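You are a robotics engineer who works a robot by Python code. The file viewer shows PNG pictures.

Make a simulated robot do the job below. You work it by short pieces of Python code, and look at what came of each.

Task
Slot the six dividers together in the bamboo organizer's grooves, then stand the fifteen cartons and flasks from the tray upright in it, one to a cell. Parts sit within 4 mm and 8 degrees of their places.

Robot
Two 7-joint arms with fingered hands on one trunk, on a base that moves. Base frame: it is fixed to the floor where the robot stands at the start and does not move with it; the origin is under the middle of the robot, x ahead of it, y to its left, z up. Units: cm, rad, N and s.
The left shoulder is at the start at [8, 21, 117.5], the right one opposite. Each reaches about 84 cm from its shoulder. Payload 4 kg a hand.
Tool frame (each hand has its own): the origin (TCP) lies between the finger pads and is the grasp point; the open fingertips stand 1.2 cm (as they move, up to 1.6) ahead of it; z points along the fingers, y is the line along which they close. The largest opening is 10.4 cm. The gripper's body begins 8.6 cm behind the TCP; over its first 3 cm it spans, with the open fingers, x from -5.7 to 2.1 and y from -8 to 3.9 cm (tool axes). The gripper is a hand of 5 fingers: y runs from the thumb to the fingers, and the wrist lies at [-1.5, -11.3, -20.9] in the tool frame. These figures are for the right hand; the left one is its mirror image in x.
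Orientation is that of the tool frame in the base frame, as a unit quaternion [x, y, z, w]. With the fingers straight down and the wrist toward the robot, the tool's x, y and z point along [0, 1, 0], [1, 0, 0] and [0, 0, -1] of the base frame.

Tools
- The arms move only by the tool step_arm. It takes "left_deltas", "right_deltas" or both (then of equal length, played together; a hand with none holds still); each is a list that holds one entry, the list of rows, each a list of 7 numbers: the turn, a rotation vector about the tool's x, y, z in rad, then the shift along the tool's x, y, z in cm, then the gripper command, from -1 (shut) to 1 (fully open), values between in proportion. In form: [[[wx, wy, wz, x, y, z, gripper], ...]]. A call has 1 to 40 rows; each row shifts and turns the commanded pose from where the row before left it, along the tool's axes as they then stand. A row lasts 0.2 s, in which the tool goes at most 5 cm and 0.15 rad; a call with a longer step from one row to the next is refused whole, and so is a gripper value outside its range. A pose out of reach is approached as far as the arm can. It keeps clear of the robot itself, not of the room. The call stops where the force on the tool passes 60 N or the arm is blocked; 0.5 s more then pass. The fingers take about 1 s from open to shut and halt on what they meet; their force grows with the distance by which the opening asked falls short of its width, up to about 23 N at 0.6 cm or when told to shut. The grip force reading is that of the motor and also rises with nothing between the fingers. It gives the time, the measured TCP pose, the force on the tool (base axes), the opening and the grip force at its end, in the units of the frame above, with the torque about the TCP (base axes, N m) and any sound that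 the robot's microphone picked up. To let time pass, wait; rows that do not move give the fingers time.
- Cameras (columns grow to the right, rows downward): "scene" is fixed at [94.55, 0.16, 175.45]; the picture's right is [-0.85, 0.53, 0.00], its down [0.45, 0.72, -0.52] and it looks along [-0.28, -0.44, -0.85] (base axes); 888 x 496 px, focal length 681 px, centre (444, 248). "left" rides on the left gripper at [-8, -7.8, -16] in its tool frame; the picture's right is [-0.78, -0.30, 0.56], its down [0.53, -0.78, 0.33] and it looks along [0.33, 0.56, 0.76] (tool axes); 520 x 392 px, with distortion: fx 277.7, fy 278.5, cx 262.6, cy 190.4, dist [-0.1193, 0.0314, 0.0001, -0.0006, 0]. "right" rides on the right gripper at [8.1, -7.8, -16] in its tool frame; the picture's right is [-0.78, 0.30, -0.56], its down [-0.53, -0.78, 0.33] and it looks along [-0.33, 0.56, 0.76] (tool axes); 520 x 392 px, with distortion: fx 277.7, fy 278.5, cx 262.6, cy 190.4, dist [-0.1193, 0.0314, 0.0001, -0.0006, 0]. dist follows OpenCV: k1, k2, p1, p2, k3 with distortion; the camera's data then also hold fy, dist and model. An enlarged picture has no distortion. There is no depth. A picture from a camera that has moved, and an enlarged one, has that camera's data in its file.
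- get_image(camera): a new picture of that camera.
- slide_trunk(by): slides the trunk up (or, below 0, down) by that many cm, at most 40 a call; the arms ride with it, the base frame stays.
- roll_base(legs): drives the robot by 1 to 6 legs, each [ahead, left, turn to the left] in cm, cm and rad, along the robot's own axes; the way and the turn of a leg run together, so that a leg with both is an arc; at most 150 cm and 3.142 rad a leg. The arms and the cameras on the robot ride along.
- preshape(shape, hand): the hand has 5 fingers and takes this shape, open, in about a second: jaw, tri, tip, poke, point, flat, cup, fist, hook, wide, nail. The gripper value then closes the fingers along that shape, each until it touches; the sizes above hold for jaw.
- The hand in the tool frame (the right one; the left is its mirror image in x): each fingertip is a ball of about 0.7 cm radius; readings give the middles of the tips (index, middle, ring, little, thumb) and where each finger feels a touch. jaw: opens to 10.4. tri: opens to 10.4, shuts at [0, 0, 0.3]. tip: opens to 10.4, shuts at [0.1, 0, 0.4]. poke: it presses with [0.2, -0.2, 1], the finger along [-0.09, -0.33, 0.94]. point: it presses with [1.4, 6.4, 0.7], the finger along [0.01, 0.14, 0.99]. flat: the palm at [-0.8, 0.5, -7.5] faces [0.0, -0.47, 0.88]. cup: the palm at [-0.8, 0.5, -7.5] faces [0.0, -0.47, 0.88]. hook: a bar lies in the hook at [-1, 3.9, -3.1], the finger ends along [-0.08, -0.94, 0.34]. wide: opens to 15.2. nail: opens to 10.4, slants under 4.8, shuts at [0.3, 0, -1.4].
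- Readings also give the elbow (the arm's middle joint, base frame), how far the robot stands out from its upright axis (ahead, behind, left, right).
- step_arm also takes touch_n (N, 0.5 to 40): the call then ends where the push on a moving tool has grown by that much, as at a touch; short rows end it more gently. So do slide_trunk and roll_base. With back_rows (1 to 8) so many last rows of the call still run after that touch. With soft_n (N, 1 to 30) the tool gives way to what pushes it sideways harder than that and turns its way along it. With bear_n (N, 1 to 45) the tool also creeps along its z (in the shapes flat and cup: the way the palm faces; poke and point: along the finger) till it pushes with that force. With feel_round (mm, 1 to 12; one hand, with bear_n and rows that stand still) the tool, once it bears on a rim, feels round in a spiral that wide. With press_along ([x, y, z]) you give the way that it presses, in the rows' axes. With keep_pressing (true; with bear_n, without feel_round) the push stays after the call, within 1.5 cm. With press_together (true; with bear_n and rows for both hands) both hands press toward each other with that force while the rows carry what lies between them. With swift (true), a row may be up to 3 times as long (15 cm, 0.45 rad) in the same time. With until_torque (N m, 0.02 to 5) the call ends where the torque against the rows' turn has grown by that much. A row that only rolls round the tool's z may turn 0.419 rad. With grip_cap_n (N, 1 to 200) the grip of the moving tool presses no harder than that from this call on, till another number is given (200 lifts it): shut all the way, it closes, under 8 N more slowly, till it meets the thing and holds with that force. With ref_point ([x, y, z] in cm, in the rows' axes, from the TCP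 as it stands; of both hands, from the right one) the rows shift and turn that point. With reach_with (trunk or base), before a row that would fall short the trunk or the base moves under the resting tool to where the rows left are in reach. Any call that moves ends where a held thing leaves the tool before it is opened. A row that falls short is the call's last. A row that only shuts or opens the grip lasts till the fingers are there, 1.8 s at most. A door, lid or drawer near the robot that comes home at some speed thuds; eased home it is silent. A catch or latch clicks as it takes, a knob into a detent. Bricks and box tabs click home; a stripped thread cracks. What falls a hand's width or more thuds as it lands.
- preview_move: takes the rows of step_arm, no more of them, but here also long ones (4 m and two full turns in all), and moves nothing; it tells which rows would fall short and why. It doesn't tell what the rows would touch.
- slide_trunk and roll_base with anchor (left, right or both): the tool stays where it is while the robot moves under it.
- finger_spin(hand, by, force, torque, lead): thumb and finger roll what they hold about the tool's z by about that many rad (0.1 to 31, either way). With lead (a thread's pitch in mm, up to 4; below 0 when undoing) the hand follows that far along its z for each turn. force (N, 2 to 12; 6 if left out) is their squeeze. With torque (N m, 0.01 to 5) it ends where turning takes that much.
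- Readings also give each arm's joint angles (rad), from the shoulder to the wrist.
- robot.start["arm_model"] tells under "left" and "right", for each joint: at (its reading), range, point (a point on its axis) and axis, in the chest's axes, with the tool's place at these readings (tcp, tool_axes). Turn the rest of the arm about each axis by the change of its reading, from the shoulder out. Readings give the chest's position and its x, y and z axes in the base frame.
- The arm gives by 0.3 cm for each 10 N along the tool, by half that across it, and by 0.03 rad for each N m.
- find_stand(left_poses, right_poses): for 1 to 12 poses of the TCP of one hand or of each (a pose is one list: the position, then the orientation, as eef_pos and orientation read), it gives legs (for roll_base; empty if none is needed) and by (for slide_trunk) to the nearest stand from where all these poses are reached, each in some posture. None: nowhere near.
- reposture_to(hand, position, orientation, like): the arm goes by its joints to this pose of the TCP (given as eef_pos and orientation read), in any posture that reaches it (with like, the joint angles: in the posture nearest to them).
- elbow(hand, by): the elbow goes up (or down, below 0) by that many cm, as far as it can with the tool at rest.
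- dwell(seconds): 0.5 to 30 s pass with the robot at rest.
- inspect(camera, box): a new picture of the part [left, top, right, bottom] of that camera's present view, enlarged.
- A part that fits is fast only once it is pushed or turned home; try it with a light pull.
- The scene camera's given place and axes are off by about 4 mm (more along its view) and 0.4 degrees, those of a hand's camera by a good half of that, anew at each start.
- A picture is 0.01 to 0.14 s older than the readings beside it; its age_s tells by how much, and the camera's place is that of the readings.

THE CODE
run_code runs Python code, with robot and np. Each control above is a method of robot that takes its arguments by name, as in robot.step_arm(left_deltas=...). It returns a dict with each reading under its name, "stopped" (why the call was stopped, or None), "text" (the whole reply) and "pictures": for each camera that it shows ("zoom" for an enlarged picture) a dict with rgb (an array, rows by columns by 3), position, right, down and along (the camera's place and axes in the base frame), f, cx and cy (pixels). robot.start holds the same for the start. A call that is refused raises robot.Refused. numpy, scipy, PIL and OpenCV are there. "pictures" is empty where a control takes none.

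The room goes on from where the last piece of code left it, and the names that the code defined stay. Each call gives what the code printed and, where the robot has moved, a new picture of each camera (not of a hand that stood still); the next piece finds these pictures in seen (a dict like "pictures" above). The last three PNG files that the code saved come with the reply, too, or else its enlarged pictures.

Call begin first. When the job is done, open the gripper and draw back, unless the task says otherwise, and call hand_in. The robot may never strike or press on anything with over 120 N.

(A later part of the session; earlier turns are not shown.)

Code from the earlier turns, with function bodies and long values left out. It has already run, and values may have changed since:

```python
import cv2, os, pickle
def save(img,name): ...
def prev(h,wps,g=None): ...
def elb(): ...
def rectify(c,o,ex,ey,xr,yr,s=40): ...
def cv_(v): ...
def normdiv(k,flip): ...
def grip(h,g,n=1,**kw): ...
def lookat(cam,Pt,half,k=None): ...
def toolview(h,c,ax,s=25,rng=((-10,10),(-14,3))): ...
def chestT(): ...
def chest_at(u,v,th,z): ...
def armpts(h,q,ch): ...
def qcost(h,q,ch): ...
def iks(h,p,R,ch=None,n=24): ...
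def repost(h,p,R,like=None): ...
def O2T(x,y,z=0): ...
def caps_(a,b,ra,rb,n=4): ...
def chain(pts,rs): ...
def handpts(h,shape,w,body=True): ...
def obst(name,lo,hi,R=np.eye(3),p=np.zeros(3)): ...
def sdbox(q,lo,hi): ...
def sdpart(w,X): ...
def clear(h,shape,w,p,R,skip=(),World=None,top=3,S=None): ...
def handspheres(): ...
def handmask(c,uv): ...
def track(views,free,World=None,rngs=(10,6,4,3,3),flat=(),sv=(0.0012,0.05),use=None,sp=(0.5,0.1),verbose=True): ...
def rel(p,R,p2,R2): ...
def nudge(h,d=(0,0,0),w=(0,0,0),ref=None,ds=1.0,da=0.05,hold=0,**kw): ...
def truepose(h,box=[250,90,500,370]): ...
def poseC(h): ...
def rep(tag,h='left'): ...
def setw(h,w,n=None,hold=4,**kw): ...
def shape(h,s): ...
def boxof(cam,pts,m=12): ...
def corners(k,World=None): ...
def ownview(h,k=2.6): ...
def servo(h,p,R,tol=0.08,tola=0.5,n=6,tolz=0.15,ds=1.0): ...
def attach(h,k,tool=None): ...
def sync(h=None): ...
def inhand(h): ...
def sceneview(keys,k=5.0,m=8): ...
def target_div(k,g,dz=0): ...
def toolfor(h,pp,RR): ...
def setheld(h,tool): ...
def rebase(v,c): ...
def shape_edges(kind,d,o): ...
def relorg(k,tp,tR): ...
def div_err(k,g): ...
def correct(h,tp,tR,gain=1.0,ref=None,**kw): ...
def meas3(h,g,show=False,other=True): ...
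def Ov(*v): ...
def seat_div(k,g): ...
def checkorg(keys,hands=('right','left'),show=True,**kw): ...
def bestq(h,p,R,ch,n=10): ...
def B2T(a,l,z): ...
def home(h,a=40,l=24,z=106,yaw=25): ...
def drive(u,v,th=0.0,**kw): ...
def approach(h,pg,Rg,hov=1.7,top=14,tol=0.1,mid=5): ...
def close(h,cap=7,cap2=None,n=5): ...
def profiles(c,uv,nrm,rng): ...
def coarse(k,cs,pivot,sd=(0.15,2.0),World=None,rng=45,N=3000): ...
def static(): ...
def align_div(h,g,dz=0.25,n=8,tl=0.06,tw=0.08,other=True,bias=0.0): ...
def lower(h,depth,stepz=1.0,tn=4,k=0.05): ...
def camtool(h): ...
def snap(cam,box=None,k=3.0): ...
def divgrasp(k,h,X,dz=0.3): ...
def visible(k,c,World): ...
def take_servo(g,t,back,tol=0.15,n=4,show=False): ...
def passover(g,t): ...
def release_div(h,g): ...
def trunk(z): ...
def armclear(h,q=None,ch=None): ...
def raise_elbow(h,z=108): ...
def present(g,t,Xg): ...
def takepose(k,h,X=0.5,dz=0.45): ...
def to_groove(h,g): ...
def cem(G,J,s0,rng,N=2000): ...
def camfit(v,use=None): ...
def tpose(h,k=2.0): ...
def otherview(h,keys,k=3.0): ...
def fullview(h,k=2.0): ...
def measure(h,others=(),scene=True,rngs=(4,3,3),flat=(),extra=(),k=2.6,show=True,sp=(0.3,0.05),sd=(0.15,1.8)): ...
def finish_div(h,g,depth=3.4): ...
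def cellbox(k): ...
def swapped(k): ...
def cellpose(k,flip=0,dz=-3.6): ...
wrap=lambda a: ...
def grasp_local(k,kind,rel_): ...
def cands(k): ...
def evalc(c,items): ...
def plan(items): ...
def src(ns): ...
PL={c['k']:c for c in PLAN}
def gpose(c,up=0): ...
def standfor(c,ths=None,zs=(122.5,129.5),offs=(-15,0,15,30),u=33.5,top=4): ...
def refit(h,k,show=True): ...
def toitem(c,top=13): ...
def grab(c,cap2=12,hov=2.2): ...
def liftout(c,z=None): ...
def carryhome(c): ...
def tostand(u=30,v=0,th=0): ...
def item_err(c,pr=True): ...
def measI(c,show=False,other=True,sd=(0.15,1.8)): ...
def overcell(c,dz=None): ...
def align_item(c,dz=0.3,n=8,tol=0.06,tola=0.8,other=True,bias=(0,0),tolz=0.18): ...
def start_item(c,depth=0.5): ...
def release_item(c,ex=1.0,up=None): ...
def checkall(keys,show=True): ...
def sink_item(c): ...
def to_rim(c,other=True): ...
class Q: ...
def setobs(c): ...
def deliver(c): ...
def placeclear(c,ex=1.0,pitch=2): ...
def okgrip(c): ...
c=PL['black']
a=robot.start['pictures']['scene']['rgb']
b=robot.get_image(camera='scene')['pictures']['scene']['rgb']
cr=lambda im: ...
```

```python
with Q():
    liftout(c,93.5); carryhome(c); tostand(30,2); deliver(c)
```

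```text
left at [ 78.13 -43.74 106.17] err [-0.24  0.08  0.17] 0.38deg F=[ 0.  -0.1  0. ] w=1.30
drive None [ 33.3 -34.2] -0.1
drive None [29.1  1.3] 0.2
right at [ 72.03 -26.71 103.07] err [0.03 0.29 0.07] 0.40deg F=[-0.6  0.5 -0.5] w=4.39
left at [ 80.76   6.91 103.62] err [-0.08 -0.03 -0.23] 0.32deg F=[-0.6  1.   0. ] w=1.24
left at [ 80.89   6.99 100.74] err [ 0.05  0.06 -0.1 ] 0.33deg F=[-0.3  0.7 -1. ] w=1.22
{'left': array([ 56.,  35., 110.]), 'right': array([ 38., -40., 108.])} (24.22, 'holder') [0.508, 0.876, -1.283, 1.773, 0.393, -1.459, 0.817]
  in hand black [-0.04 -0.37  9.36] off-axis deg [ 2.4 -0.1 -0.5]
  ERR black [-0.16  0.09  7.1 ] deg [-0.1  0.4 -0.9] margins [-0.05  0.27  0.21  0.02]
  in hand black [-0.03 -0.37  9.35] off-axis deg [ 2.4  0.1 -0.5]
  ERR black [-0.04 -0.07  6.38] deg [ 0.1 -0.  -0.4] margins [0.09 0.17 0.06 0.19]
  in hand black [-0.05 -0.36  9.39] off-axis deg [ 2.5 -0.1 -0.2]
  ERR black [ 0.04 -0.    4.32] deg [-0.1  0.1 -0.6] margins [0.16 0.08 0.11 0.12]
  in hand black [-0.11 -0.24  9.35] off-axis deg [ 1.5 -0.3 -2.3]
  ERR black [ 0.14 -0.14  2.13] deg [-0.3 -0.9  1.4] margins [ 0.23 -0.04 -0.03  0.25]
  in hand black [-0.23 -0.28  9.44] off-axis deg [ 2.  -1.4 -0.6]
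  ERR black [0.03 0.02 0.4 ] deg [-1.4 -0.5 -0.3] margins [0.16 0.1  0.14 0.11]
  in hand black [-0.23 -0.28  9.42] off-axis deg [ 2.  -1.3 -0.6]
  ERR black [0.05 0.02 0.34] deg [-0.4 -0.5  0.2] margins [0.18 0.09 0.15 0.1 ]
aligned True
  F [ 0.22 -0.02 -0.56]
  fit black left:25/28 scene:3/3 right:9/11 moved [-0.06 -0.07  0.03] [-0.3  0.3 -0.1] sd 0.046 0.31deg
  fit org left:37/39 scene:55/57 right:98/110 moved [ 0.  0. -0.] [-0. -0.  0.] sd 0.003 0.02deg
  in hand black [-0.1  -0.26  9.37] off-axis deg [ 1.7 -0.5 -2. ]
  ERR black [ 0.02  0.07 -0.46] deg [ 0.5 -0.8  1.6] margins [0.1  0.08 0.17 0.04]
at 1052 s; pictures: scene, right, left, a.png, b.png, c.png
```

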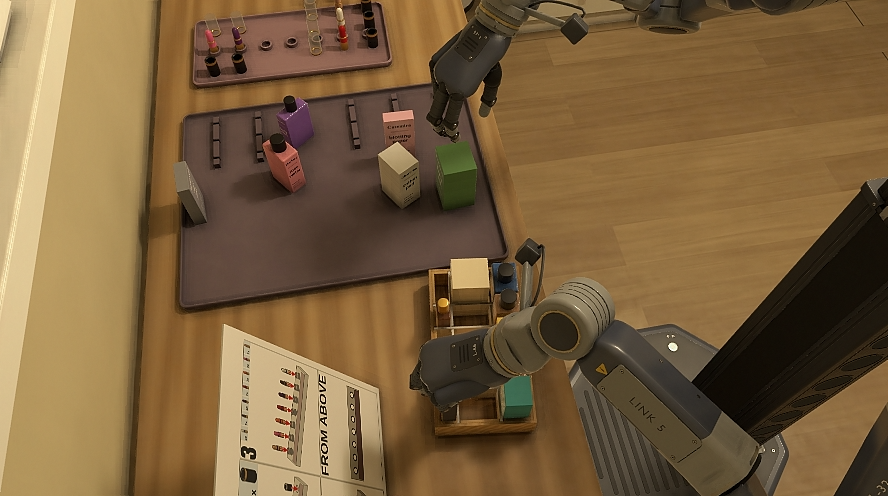

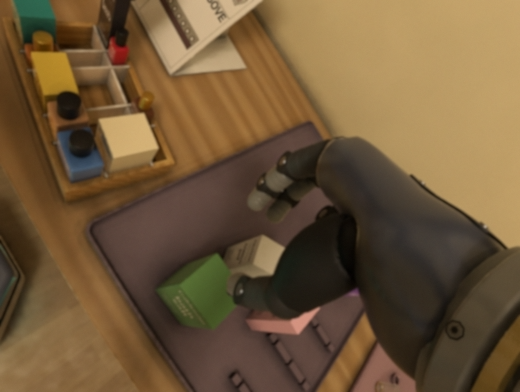

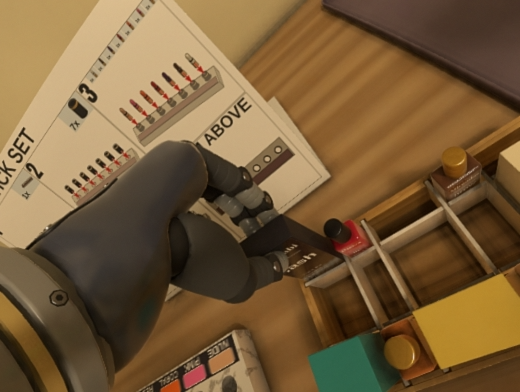

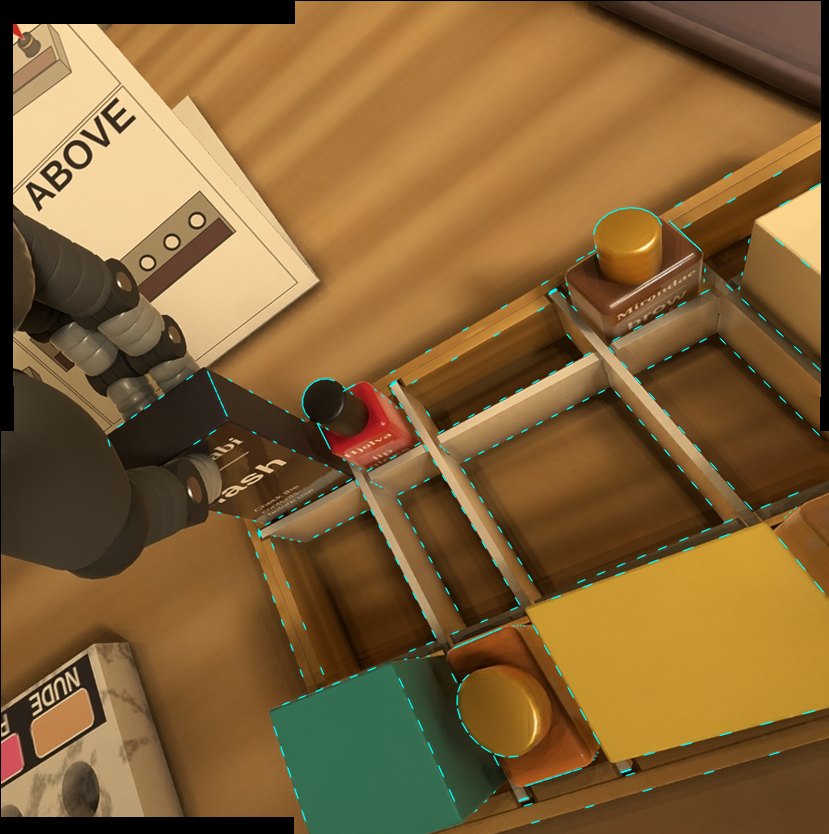

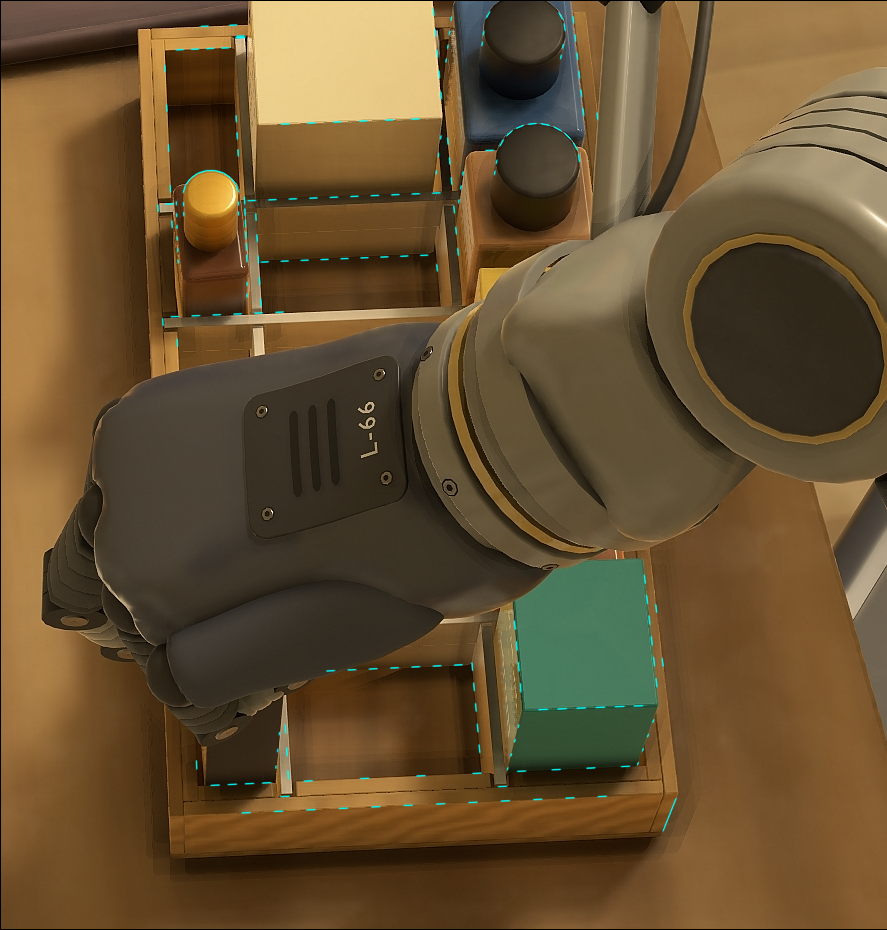

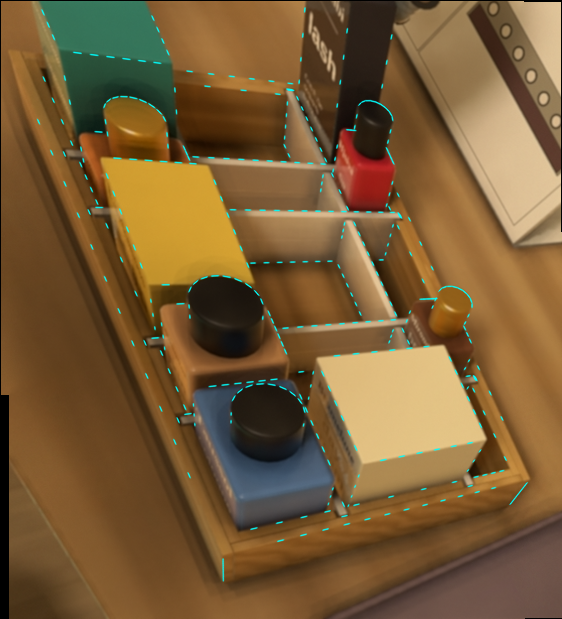

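```python
with Q():
    sink_item(c); release_item(c)
    home('left'); home('right')
    c=PL['grey']; pg,Rg=gpose(c); print(clear('right','tri',c['wd']+1.4,pg,Rg,skip=['grey']),placeclear(c))
    tostand(33.5,-30,42); print(prev('right',[(pg+[0,0,11],Rg),(pg,Rg)]),elb())
```

```text
lower 0.65 [ 0.1 -0.4 -0.1] [ 0.5 -0.5  0. ]
   lower 1.3 [-0.   0.2 -0.2] [-0.1 -0.6  0.1]
  in hand black [-0.05 -0.17  9.3 ] off-axis deg [ 1.  -0.4 -1.3]
  ERR black [ 0.1   0.19 -1.7 ] deg [ 0.6 -1.5  0.9] margins [ 0.17  0.05  0.28 -0.06]
   lower 0.65 [-0.   0.1 -0.2] [ 0.2  0.9 -0.6]
   lower 1.3 [-0.  -0.  -0.6] [ 0.4  0.2 -0.5]
   lower 1.75 [ 0.1 -0.2 -0.4] [-0.6 -0.3 -0.5]
  in hand black [-0.07 -0.2   9.37] off-axis deg [ 1.5 -0.5 -1.9]
  ERR black [ 0.03  0.17 -3.47] deg [ 0.5 -1.   1.5] margins [ 0.06  0.12  0.24 -0.03]
setw left w=2.74 f=0.1 [[-0.91, 2.21, 0.35], [0.9, 2.2, 0.34], [2.47, -0.74, -5.68], [3.63, -0.82, -6.23], [0.0, -2.17, 0.32]]
  fit black scene:9/10 right:23/23 left:34/35 moved [0.08 0.1  0.08] [ 0.2 -0.5  1. ] sd 0.041 0.24deg
  SEAT black [0.06 0.11 0.08] [ 0.3 -0.5  1. ]
left at [ 69.17  26.08 106.4 ] err [0.11 0.58 0.4 ] 0.24deg F=[ 0.8 -0.3  0. ] w=2.77
right at [ 68.99 -22.43 105.95] err [-0.24  0.07 -0.05] 0.27deg F=[-0.7  0.6  0.4] w=4.39
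[(3.27, 'wall'), (7.76, 'table'), (9.55, 'rose')] [(2.87, 'red'), (3.05, 'brown'), (4.16, 'l2')]
drive None [ 33.6 -30.3] 0.0
drive None [ 33.5 -30.4] 43.4
every row is in reach {'left': array([ 11.,   8., 110.]), 'right': array([ 69., -55., 108.])}
at 1074 s; pictures: scene, right, left, a.png, b.png, c.png
```

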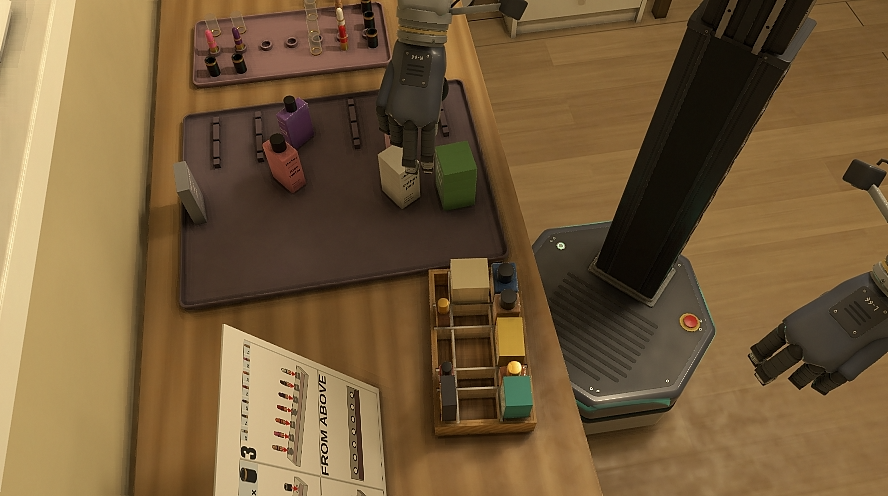

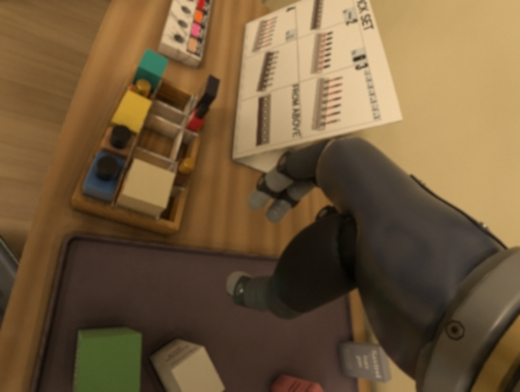

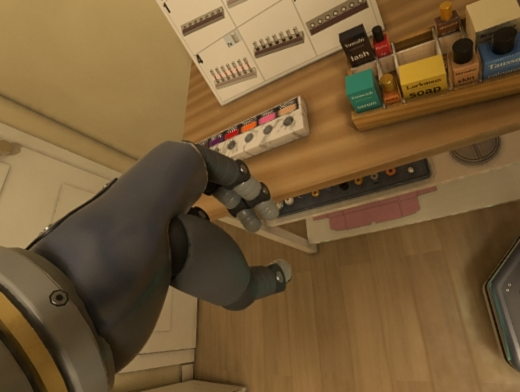

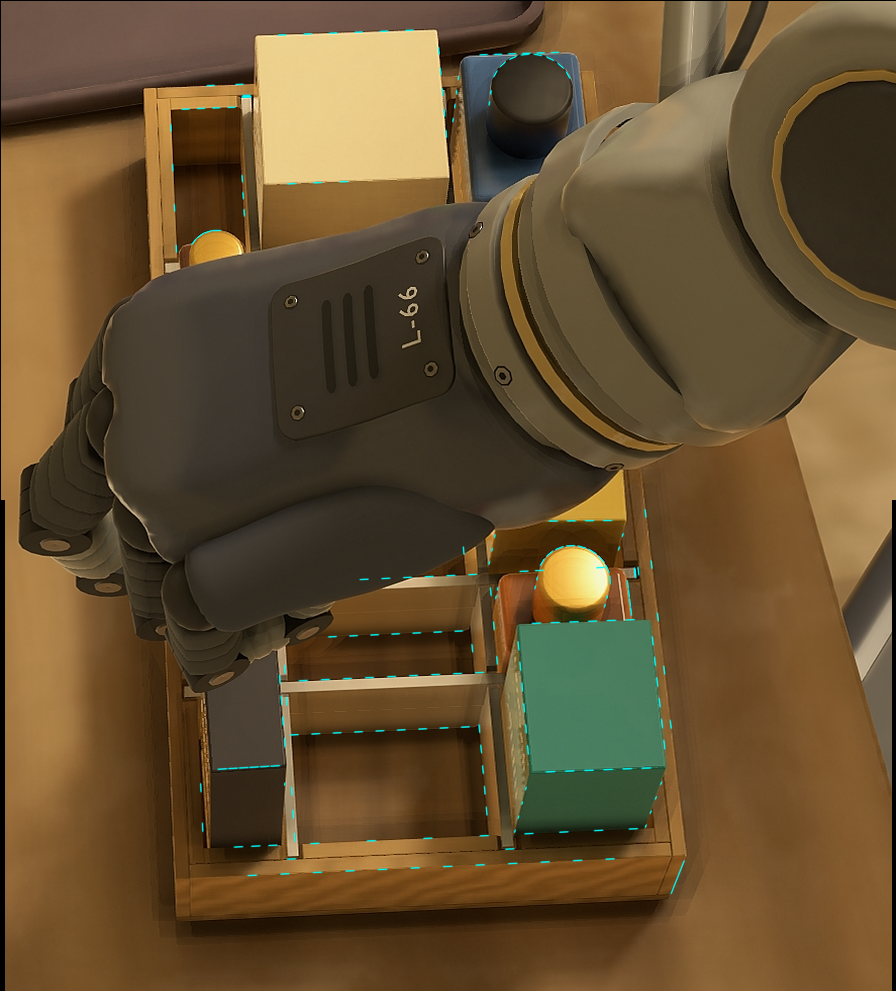

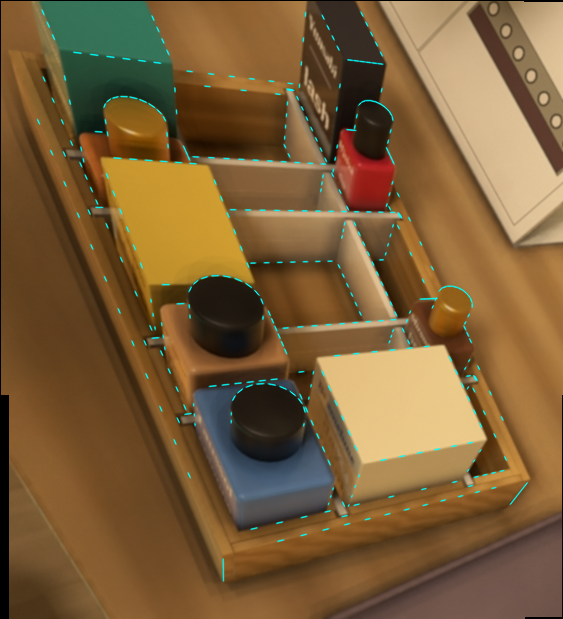

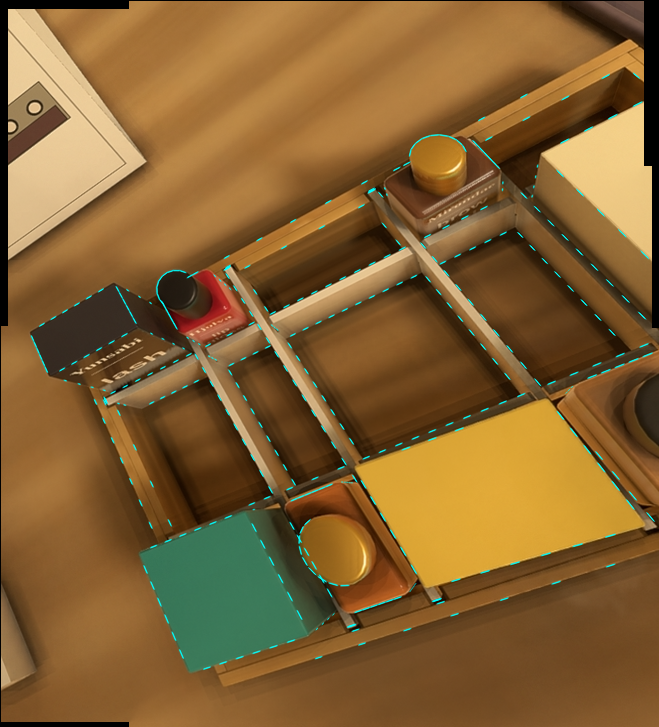

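```python
with Q():
    toitem(c,top=11); assert armclear('right')[0]>5; grab(c); okgrip(c)
```

```text
setw right w=3.17 f=0.1 [[0.92, 2.27, 0.37], [-0.9, 2.39, 0.34], [-2.5, -0.77, -5.59], [-3.57, -0.79, -6.21], [0.06, -2.56, 0.32]]
right at [115.83 -34.45 100.02] err [ 0.19  0.34 -0.27] 0.39deg F=[-0.5  1.   1. ] w=3.17
{'left': array([ 10.,   8., 109.]), 'right': array([ 78., -51., 115.])} (8.91, 'shelf')
{'left': array([ 10.,   8., 109.]), 'right': array([ 77., -50., 113.])} (12.39, 'shelf')
servo right 2 err [ 0.04  0.09 -0.03] [ 0.27 -0.21 -0.28]
at grasp [-0.049 -0.009  0.157] [ 0.3  -0.28 -0.23] [-0.03, -0.05, -0.3]
closed right w=1.36 f=12.4 touch [[0.89, 0.98, 0.39], [-0.91, 0.89, 0.43], None, None, [0.0, -0.92, 0.3]] F [0.16, -0.26, -0.07]
  in hand grey [-0.15 -0.26  8.99] off-axis deg [ 2.5 -0.7  0.3]
  moved by closing [ 0.051 -0.113 -0.052] [-0.42  0.14 -0.5 ]
  F [0.02, 0.05, -0.56] 1.36
  fit grey right:35/35 scene:44/45 moved [-0.02  0.08  0.06] [ 0.  -0.1 -0.2] sd 0.039 0.10deg
  in hand grey [-0.13 -0.27  8.97] off-axis deg [ 2.5 -0.7  0.3]
  lifted [ 0.14  -0.186  1.381] [-0.34  0.15 -0.52]
at 1090 s; pictures: scene, right, a.png, b.png
```

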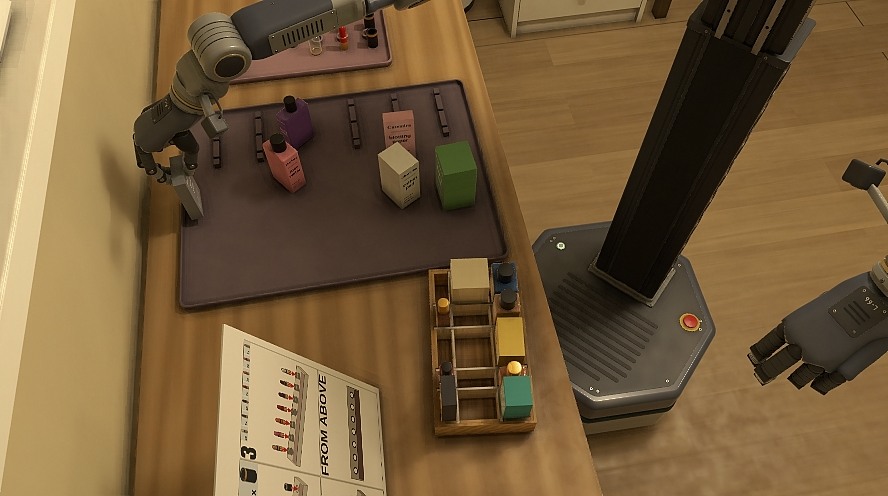

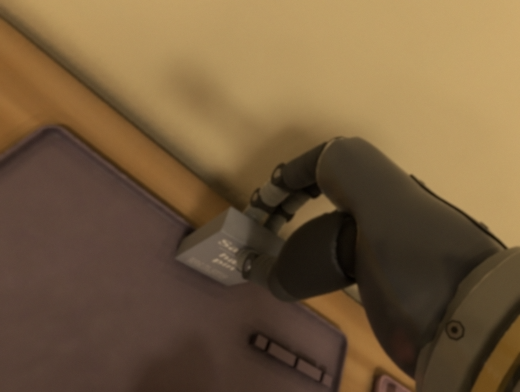

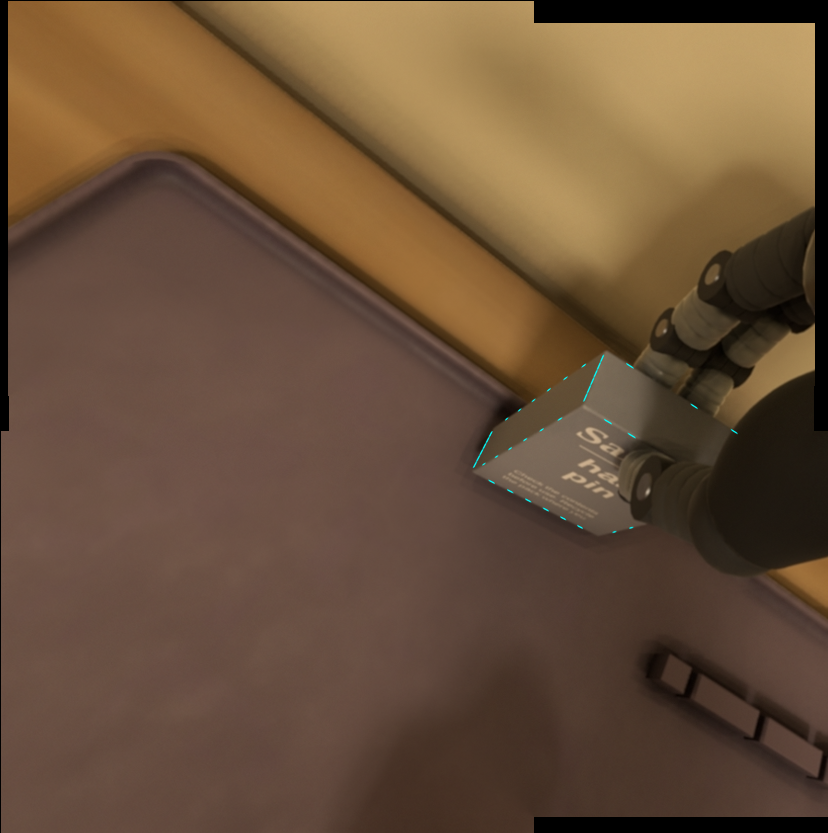

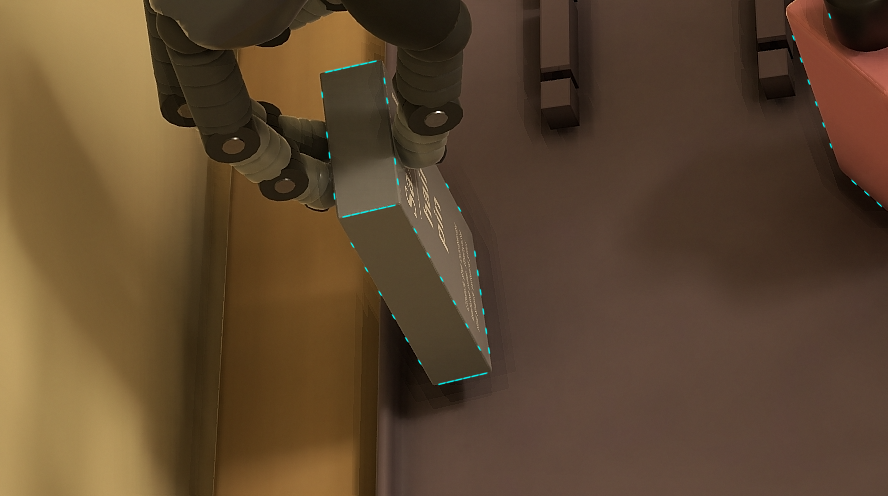

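```python
with Q():
    nudge('right',(0,0,3),ds=1.0); nudge('right',(-4,0,4),ds=1.5); liftout(c,94); carryhome(c); tostand(30,0); deliver(c)
```

```text
right at [ 78.89 -20.57 105.83] err [-0.21 -0.19 -0.17] 0.23deg F=[-0.   0.6 -0.5] w=1.37
drive None [ 33.5 -30. ] -0.9
drive None [30.1 -0.8] -0.5
left at [ 72.09  23.7  103.02] err [0.09 0.1  0.02] 0.22deg F=[-1.   0.5  0.8] w=2.77
right at [ 79.61  -1.38 103.36] err [-0.03 -0.03 -0.11] 0.43deg F=[-0.2 -0.1 -0.7] w=1.37
right at [ 79.65  -1.27 101.31] err [0.02 0.09 0.1 ] 0.30deg F=[0.5 0.3 0.1] w=1.35
{'left': array([ 40.,  42., 109.]), 'right': array([ 59., -28., 109.])} (15.56, 'green') [0.182, 0.85, -1.194, 1.716, 0.169, -1.723, 1.182]
  in hand grey [-0.12 -0.31  8.8 ] off-axis deg [ 2.3 -0.5 -0.1]
  ERR grey [-0.11  0.14  8.11] deg [ 0.2 -0.3  0.2] margins [0.02 0.24 0.29 0.02]
  in hand grey [-0.1  -0.32  8.77] off-axis deg [ 2.2 -0.5 -0.2]
  ERR grey [ 0.16 -0.05  7.39] deg [-0.3 -0.3 -0.2] margins [ 0.28 -0.03  0.1   0.2 ]
  in hand grey [-0.14 -0.33  8.8 ] off-axis deg [ 2.4 -0.5 -1.2]
  ERR grey [ 0.05 -0.18  7.37] deg [-0.3 -0.1  0.8] margins [ 0.15  0.05 -0.03  0.32]
  in hand grey [-0.12 -0.35  8.76] off-axis deg [ 2.5 -0.4 -1.8]
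  ERR grey [-0.   0.   7.3] deg [0.2 0.1 1.4] margins [0.06 0.07 0.14 0.13]
  in hand grey [-0.13 -0.35  8.78] off-axis deg [ 2.5 -0.4 -1.7]
  ERR grey [-0.13  0.1   7.26] deg [0.2 0.2 0.2] margins [-0.    0.26  0.25  0.05]
  in hand grey [-0.13 -0.35  8.78] off-axis deg [ 2.5 -0.3 -1.6]
  ERR grey [-0.17 -0.13  5.06] deg [0.2 0.1 0.1] margins [-0.04  0.31  0.02  0.28]
  in hand grey [-0.12 -0.37  8.78] off-axis deg [ 2.6 -0.5 -0.2]
  ERR grey [-0.05  0.02  2.68] deg [ 0.1  0.2 -1.2] margins [0.03 0.13 0.16 0.12]
  in hand grey [-0.12 -0.37  8.8 ] off-axis deg [ 2.6 -0.5 -0.3]
  ERR grey [0.04 0.06 0.59] deg [ 0.2  0.1 -1.1] margins [0.12 0.04 0.19 0.08]
  in hand grey [-0.13 -0.41  8.75] off-axis deg [ 2.7 -0.4 -1.5]
  ERR grey [-0.02 -0.03  0.43] deg [0.2 0.3 0.6] margins [0.1  0.13 0.11 0.18]
aligned True
  F [ 0.14 -0.23 -0.31]
  fit grey right:27/27 scene:3/6 left:28/28 moved [-0.04  0.03  0.01] [0.1 0.3 0.2] sd 0.035 0.21deg
  fit org right:17/22 scene:50/51 left:83/91 moved [ 0. -0.  0.] [ 0. -0.  0.] sd 0.003 0.02deg
  in hand grey [-0.12 -0.31  8.77] off-axis deg [ 1.9 -0.5 -0.4]
  ERR grey [ 0.06 -0.09 -0.47] deg [ 0.1 -0.5 -0.6] margins [0.17 0.06 0.06 0.24]
at 1118 s; pictures: scene, right, left, a.png, b.png, c.png
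```

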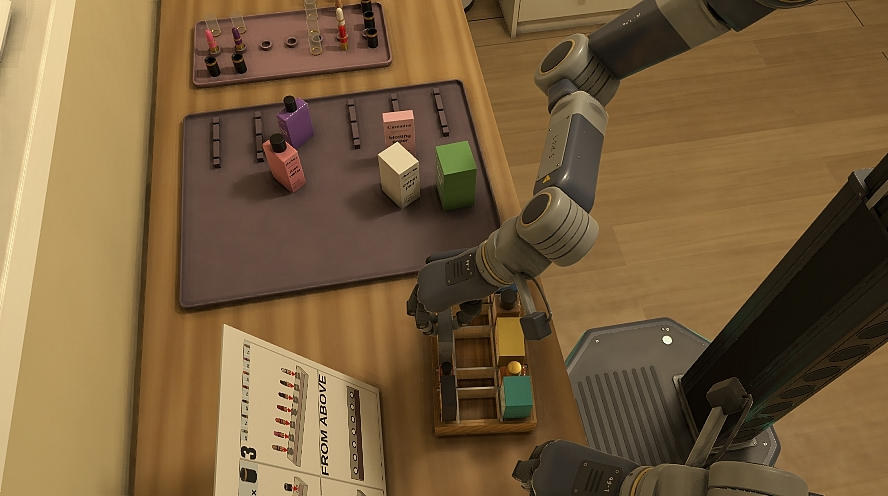

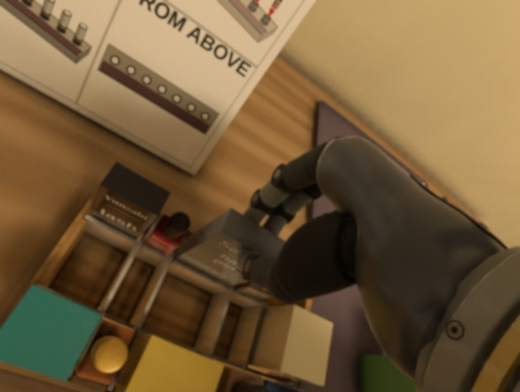

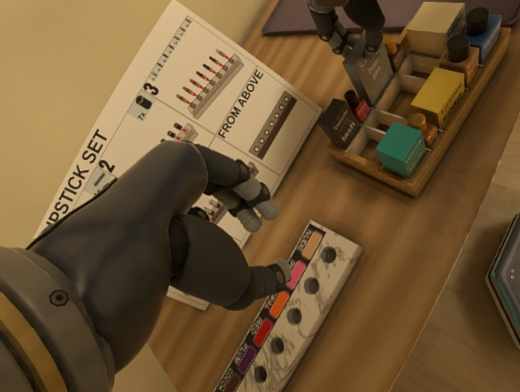

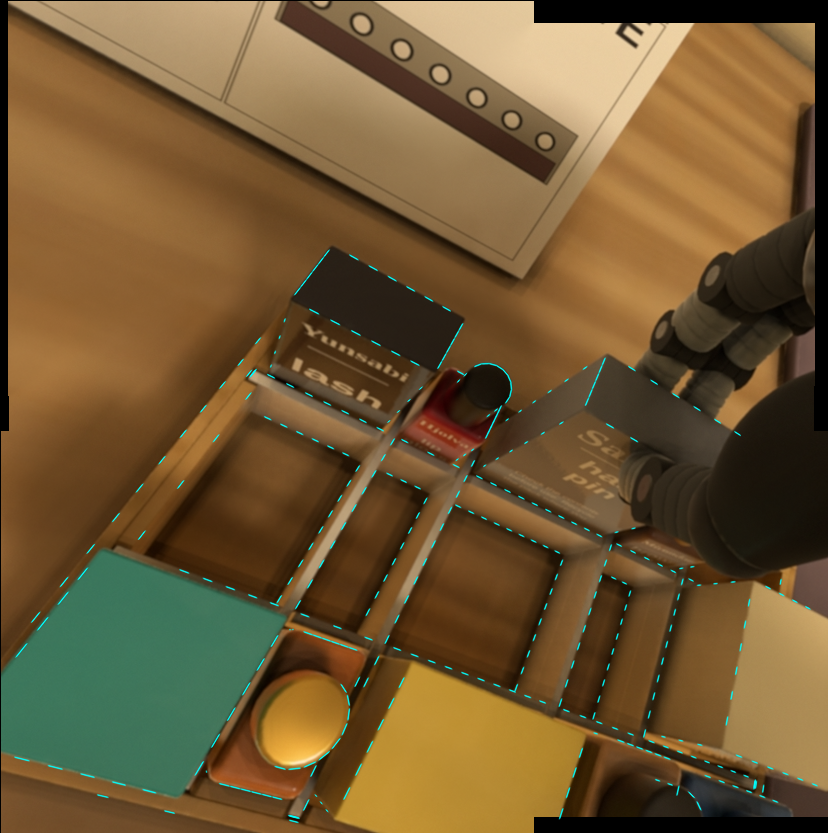

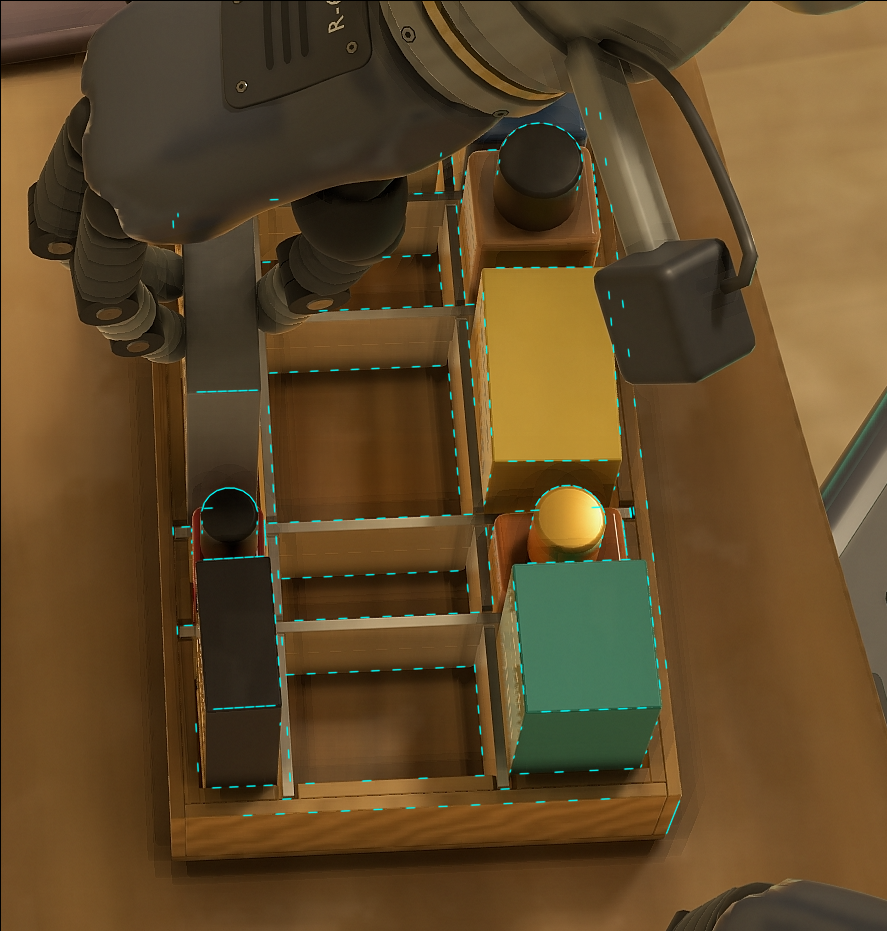

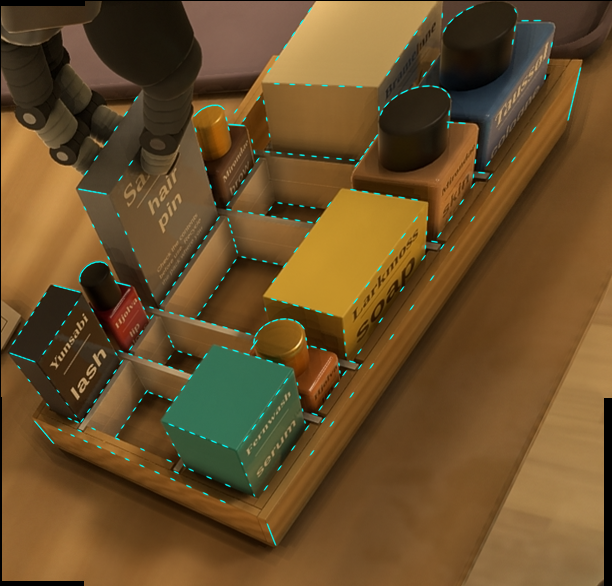

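```python
with Q():
    sink_item(c); release_item(c)
    home('left'); home('right')
    c=PL['white']; pg,Rg=gpose(c); print(c['wd'],clear('right','tri',c['wd']+1.4,pg,Rg,skip=['white']),placeclear(c))
    tostand(30,-12,0); print(prev('right',[(pg+[0,0,12],Rg),(pg,Rg)]),elb())
```

```text
lower 0.65 [-0.3  0.1 -0.5] [-0.2 -0.3  0.3]
   lower 1.3 [-0.  -0.3 -0.3] [-0.  -0.2 -0.6]
  in hand grey [-0.15 -0.35  8.78] off-axis deg [ 2.3 -0.5 -1.3]
  ERR grey [-0.03 -0.01 -1.77] deg [ 0.1 -0.2  0.4] margins [0.09 0.16 0.13 0.17]
   lower 0.65 [ 0.2 -0.1 -0.6] [-0.2 -0.7 -0.2]
   lower 1.3 [ 0.  -0.2 -0.4] [ 1.3  0.4 -0.2]
   lower 1.68 [ 0.2 -0.  -0.4] [-0.3  0.7 -0.4]
  in hand grey [-0.15 -0.27  8.8 ] off-axis deg [ 1.7 -0.8 -0.3]
  ERR grey [ 0.05 -0.03 -3.45] deg [-0.2 -0.8 -0.6] margins [0.11 0.1  0.12 0.17]
setw right w=2.89 f=0.0 [[0.88, 2.1, 0.45], [-0.92, 2.09, 0.38], [-2.47, -0.7, -5.57], [-3.51, -0.89, -6.18], [-0.03, -2.3, 0.33]]
  fit grey scene:11/12 right:33/35 left:33/33 moved [-0.01  0.04  0.09] [0.3 0.1 0.3] sd 0.033 0.22deg
  SEAT grey [-0.01  0.04  0.09] [0.3 0.2 0.3]
left at [ 70.51  22.6  106.17] err [ 0.17 -0.25  0.17] 0.37deg F=[-0.5  0.2 -0.6] w=2.77
right at [ 69.9  -25.26 106.27] err [-0.03 -0.11  0.27] 0.26deg F=[-0.1 -0.2 -0.4] w=2.89
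4.04970063970954 [(2.03, 'green'), (3.83, 'pink'), (7.96, 'table')] [(1.87, 'black'), (1.87, 'teal'), (2.74, 'red')]
drive None [ 30.2 -11.5] -0.8
every row is in reach {'left': array([ 40.,  31., 109.]), 'right': array([ 39., -53., 108.])}
at 1137 s; pictures: scene, right, left, a.png, b.png, c.png
```

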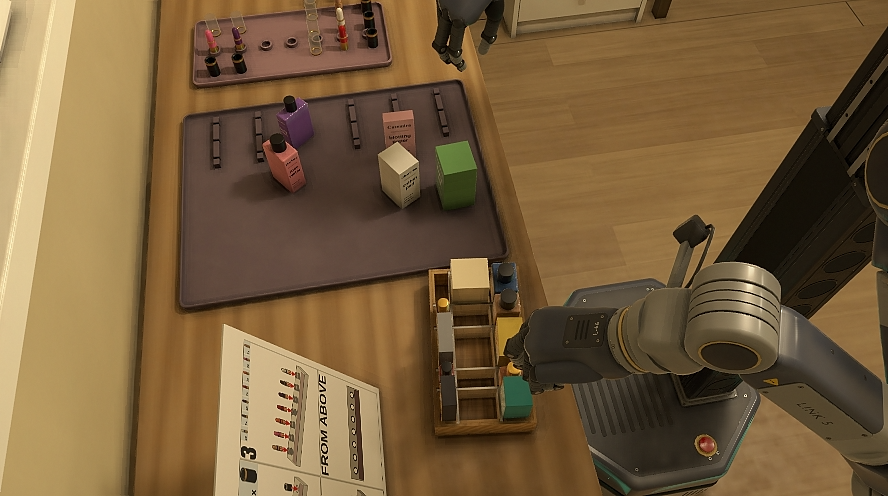

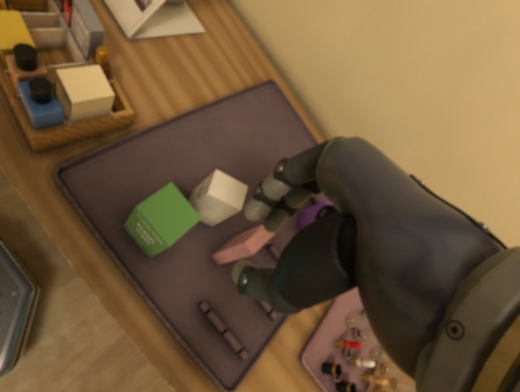

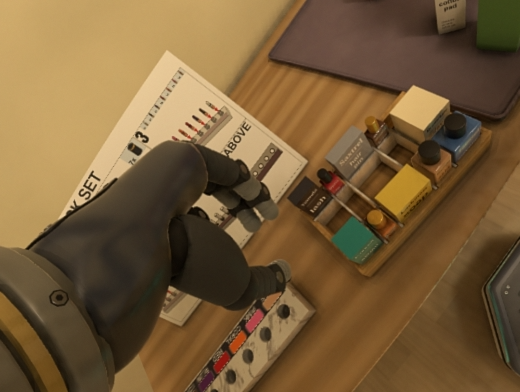

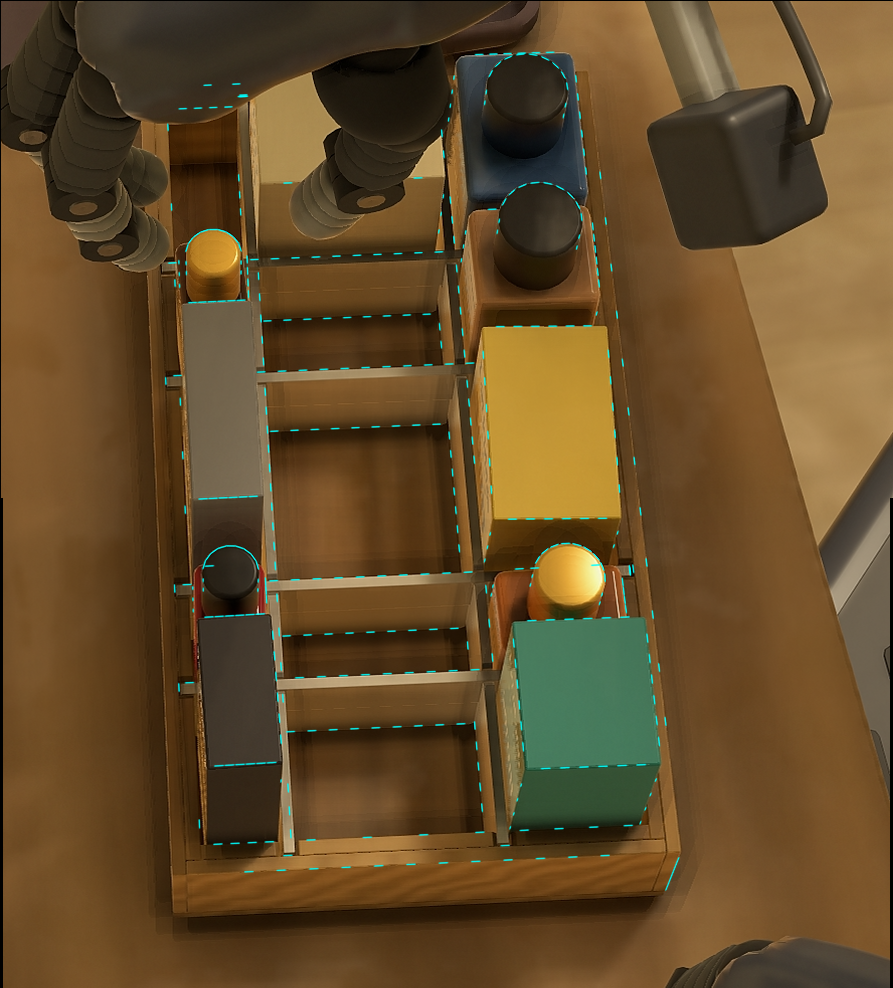

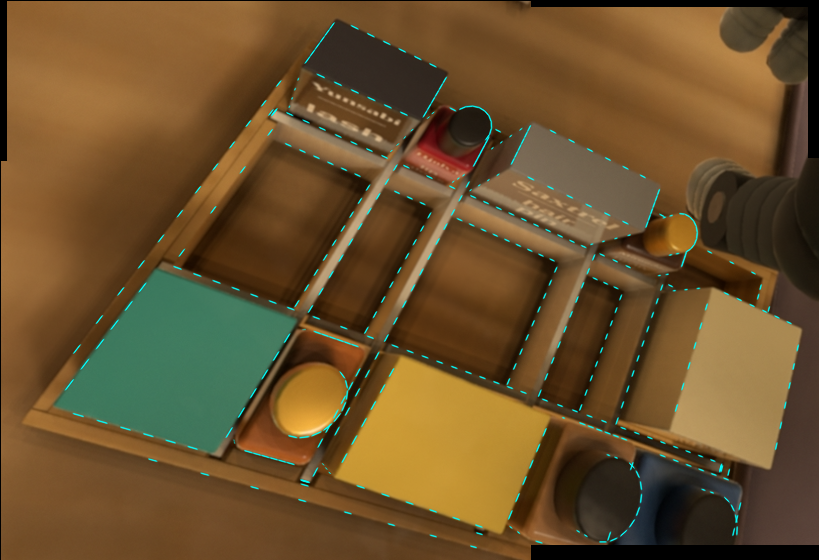

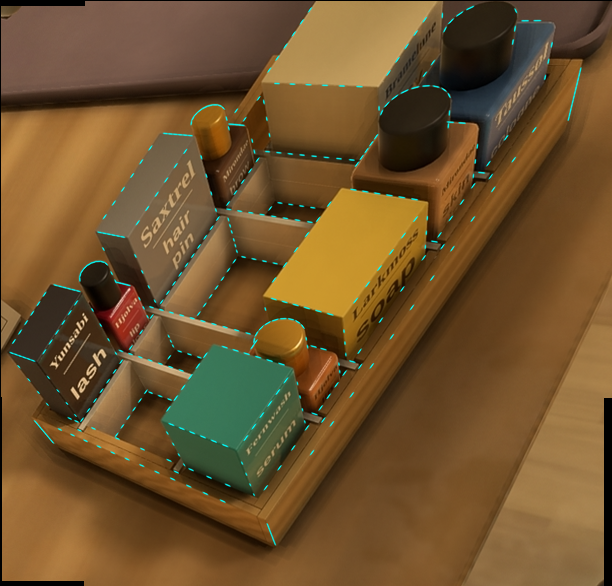

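```python
with Q():
    toitem(c,top=12); assert armclear('right')[0]>5; grab(c); okgrip(c)
    liftout(c); carryhome(c); tostand(30,6); deliver(c)
```

```text
setw right w=5.24 f=0.1 [[0.93, 3.39, 0.38], [-0.75, 3.42, 0.42], [-2.47, -0.7, -5.57], [-3.51, -0.89, -6.18], [-0.05, -3.49, 0.33]]
right at [ 81.74 -32.41 101.84] err [ 0.   -0.11  0.32] 0.29deg F=[ 0.3 -0.3  0.1] w=5.24
{'left': array([ 40.,  31., 109.]), 'right': array([ 48., -53., 109.])} (23.35, 'lipsticks')
{'left': array([ 40.,  31., 109.]), 'right': array([ 46., -51., 107.])} (20.44, 'green')
servo right 1 err [-0.03 -0.08  0.09] [-0.19  0.13 -0.06]
at grasp [-0.051  0.033 -0.242] [-0.2   0.03 -0.05] [-0.17, -0.02, -0.26]
closed right w=3.55 f=12.0 touch [[0.78, 1.94, 0.31], [-0.95, 1.85, 0.4], None, None, [-0.13, -2.09, 0.32]] F [-0.23, 0.04, 0.04]
  in hand white [-0.04 -0.32  8.65] off-axis deg [ 1.3  0.4 -0.6]
  moved by closing [-0.066 -0.058  0.038] [ 0.49 -0.29  0.58]
  F [-0.12, 0.12, -1.01] 3.55
  in hand white [ 0.01 -0.28  8.63] off-axis deg [ 0.9  0.7 -0.4]
  lifted [ 0.067 -0.021  1.574] [ 0.96 -0.43  0.38]
right at [ 69.86 -35.82 105.8 ] err [-0.04  0.2  -0.2 ] 0.20deg F=[-0.1 -0.5 -1.6] w=3.50
drive None [29.6  6.6] 0.3
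left at [ 72.02  32.52 102.85] err [ 0.02  0.06 -0.15] 0.29deg F=[-0.6 -0.4  0. ] w=2.77
right at [ 76.55   7.74 103.15] err [-0.08  0.11  0.02] 0.28deg F=[ 0.4 -0.1 -0.3] w=3.48
right at [ 76.83   7.7  100.76] err [ 0.2   0.07 -0.11] 0.44deg F=[ 0.8  0.2 -0.1] w=3.48
{'left': array([ 39.,  49., 109.]), 'right': array([ 59., -27., 112.])} (18.23, 'green') [0.463, 0.972, -1.211, 1.538, 1.272, -1.271, -0.574]
  in hand white [-0.01 -0.32  8.69] off-axis deg [1.2 0.6 0.1]
  ERR white [0.3  0.12 7.78] deg [-0.1 -0.5 -0.2] margins [ 0.42 -0.19  0.21 -0.02]
  in hand white [ 0.02 -0.31  8.7 ] off-axis deg [ 1.2  0.7 -0. ]
  ERR white [-0.13 -0.13  7.08] deg [-0.1  0.2 -0.1] margins [-0.01  0.24 -0.04  0.23]
  in hand white [ 0.03 -0.32  8.68] off-axis deg [ 1.1  0.7 -0. ]
  ERR white [-0.05  0.01  7.12] deg [-0.1  0.2 -0.1] margins [0.07 0.17 0.11 0.09]
  in hand white [ 0.02 -0.32  8.69] off-axis deg [1.1 0.7 0. ]
  ERR white [ 0.05 -0.05  4.89] deg [-0.1  0.2 -0.1] margins [0.17 0.06 0.05 0.15]
  in hand white [-0.14 -0.37  8.7 ] off-axis deg [ 1.5 -0.5 -0.7]
  ERR white [ 0.17 -0.04  2.66] deg [-0.6 -1.   0.5] margins [ 0.28 -0.07  0.04  0.11]
  in hand white [-0.17 -0.37  8.71] off-axis deg [ 1.6 -0.9  2.1]
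  ERR white [ 0.16 -0.12  0.29] deg [-0.7 -1.4 -2.2] margins [ 0.2  -0.11 -0.12  0.12]
  in hand white [-0.1  -0.41  8.74] off-axis deg [2.  0.  0.4]
  ERR white [ 0.03 -0.    0.27] deg [-0.5  0.2  1. ] margins [0.12 0.06 0.06 0.06]
  in hand white [-0.09 -0.4   8.73] off-axis deg [1.9 0.1 0.3]
  ERR white [-0.04 -0.06  0.29] deg [-0.5  0.3  0.8] margins [0.05 0.14 0.01 0.12]
aligned True
  F [ 0.13 -0.19 -0.73]
  fit white right:21/24 scene:2/3 left:24/25 moved [-0.   -0.01 -0.02] [-0.2  0.  -0. ] sd 0.015 0.14deg
  fit org right:11/15 scene:55/62 left:66/71 moved [-0. -0.  0.] [ 0. -0. -0.] sd 0.003 0.02deg
  in hand white [-0.09 -0.39  8.74] off-axis deg [1.9 0.1 0.3]
  ERR white [-0.04 -0.04 -0.43] deg [-0.5  0.3  0.7] margins [0.06 0.13 0.04 0.1 ]
at 1172 s; pictures: scene, right, left, a.png, b.png, c.png
```

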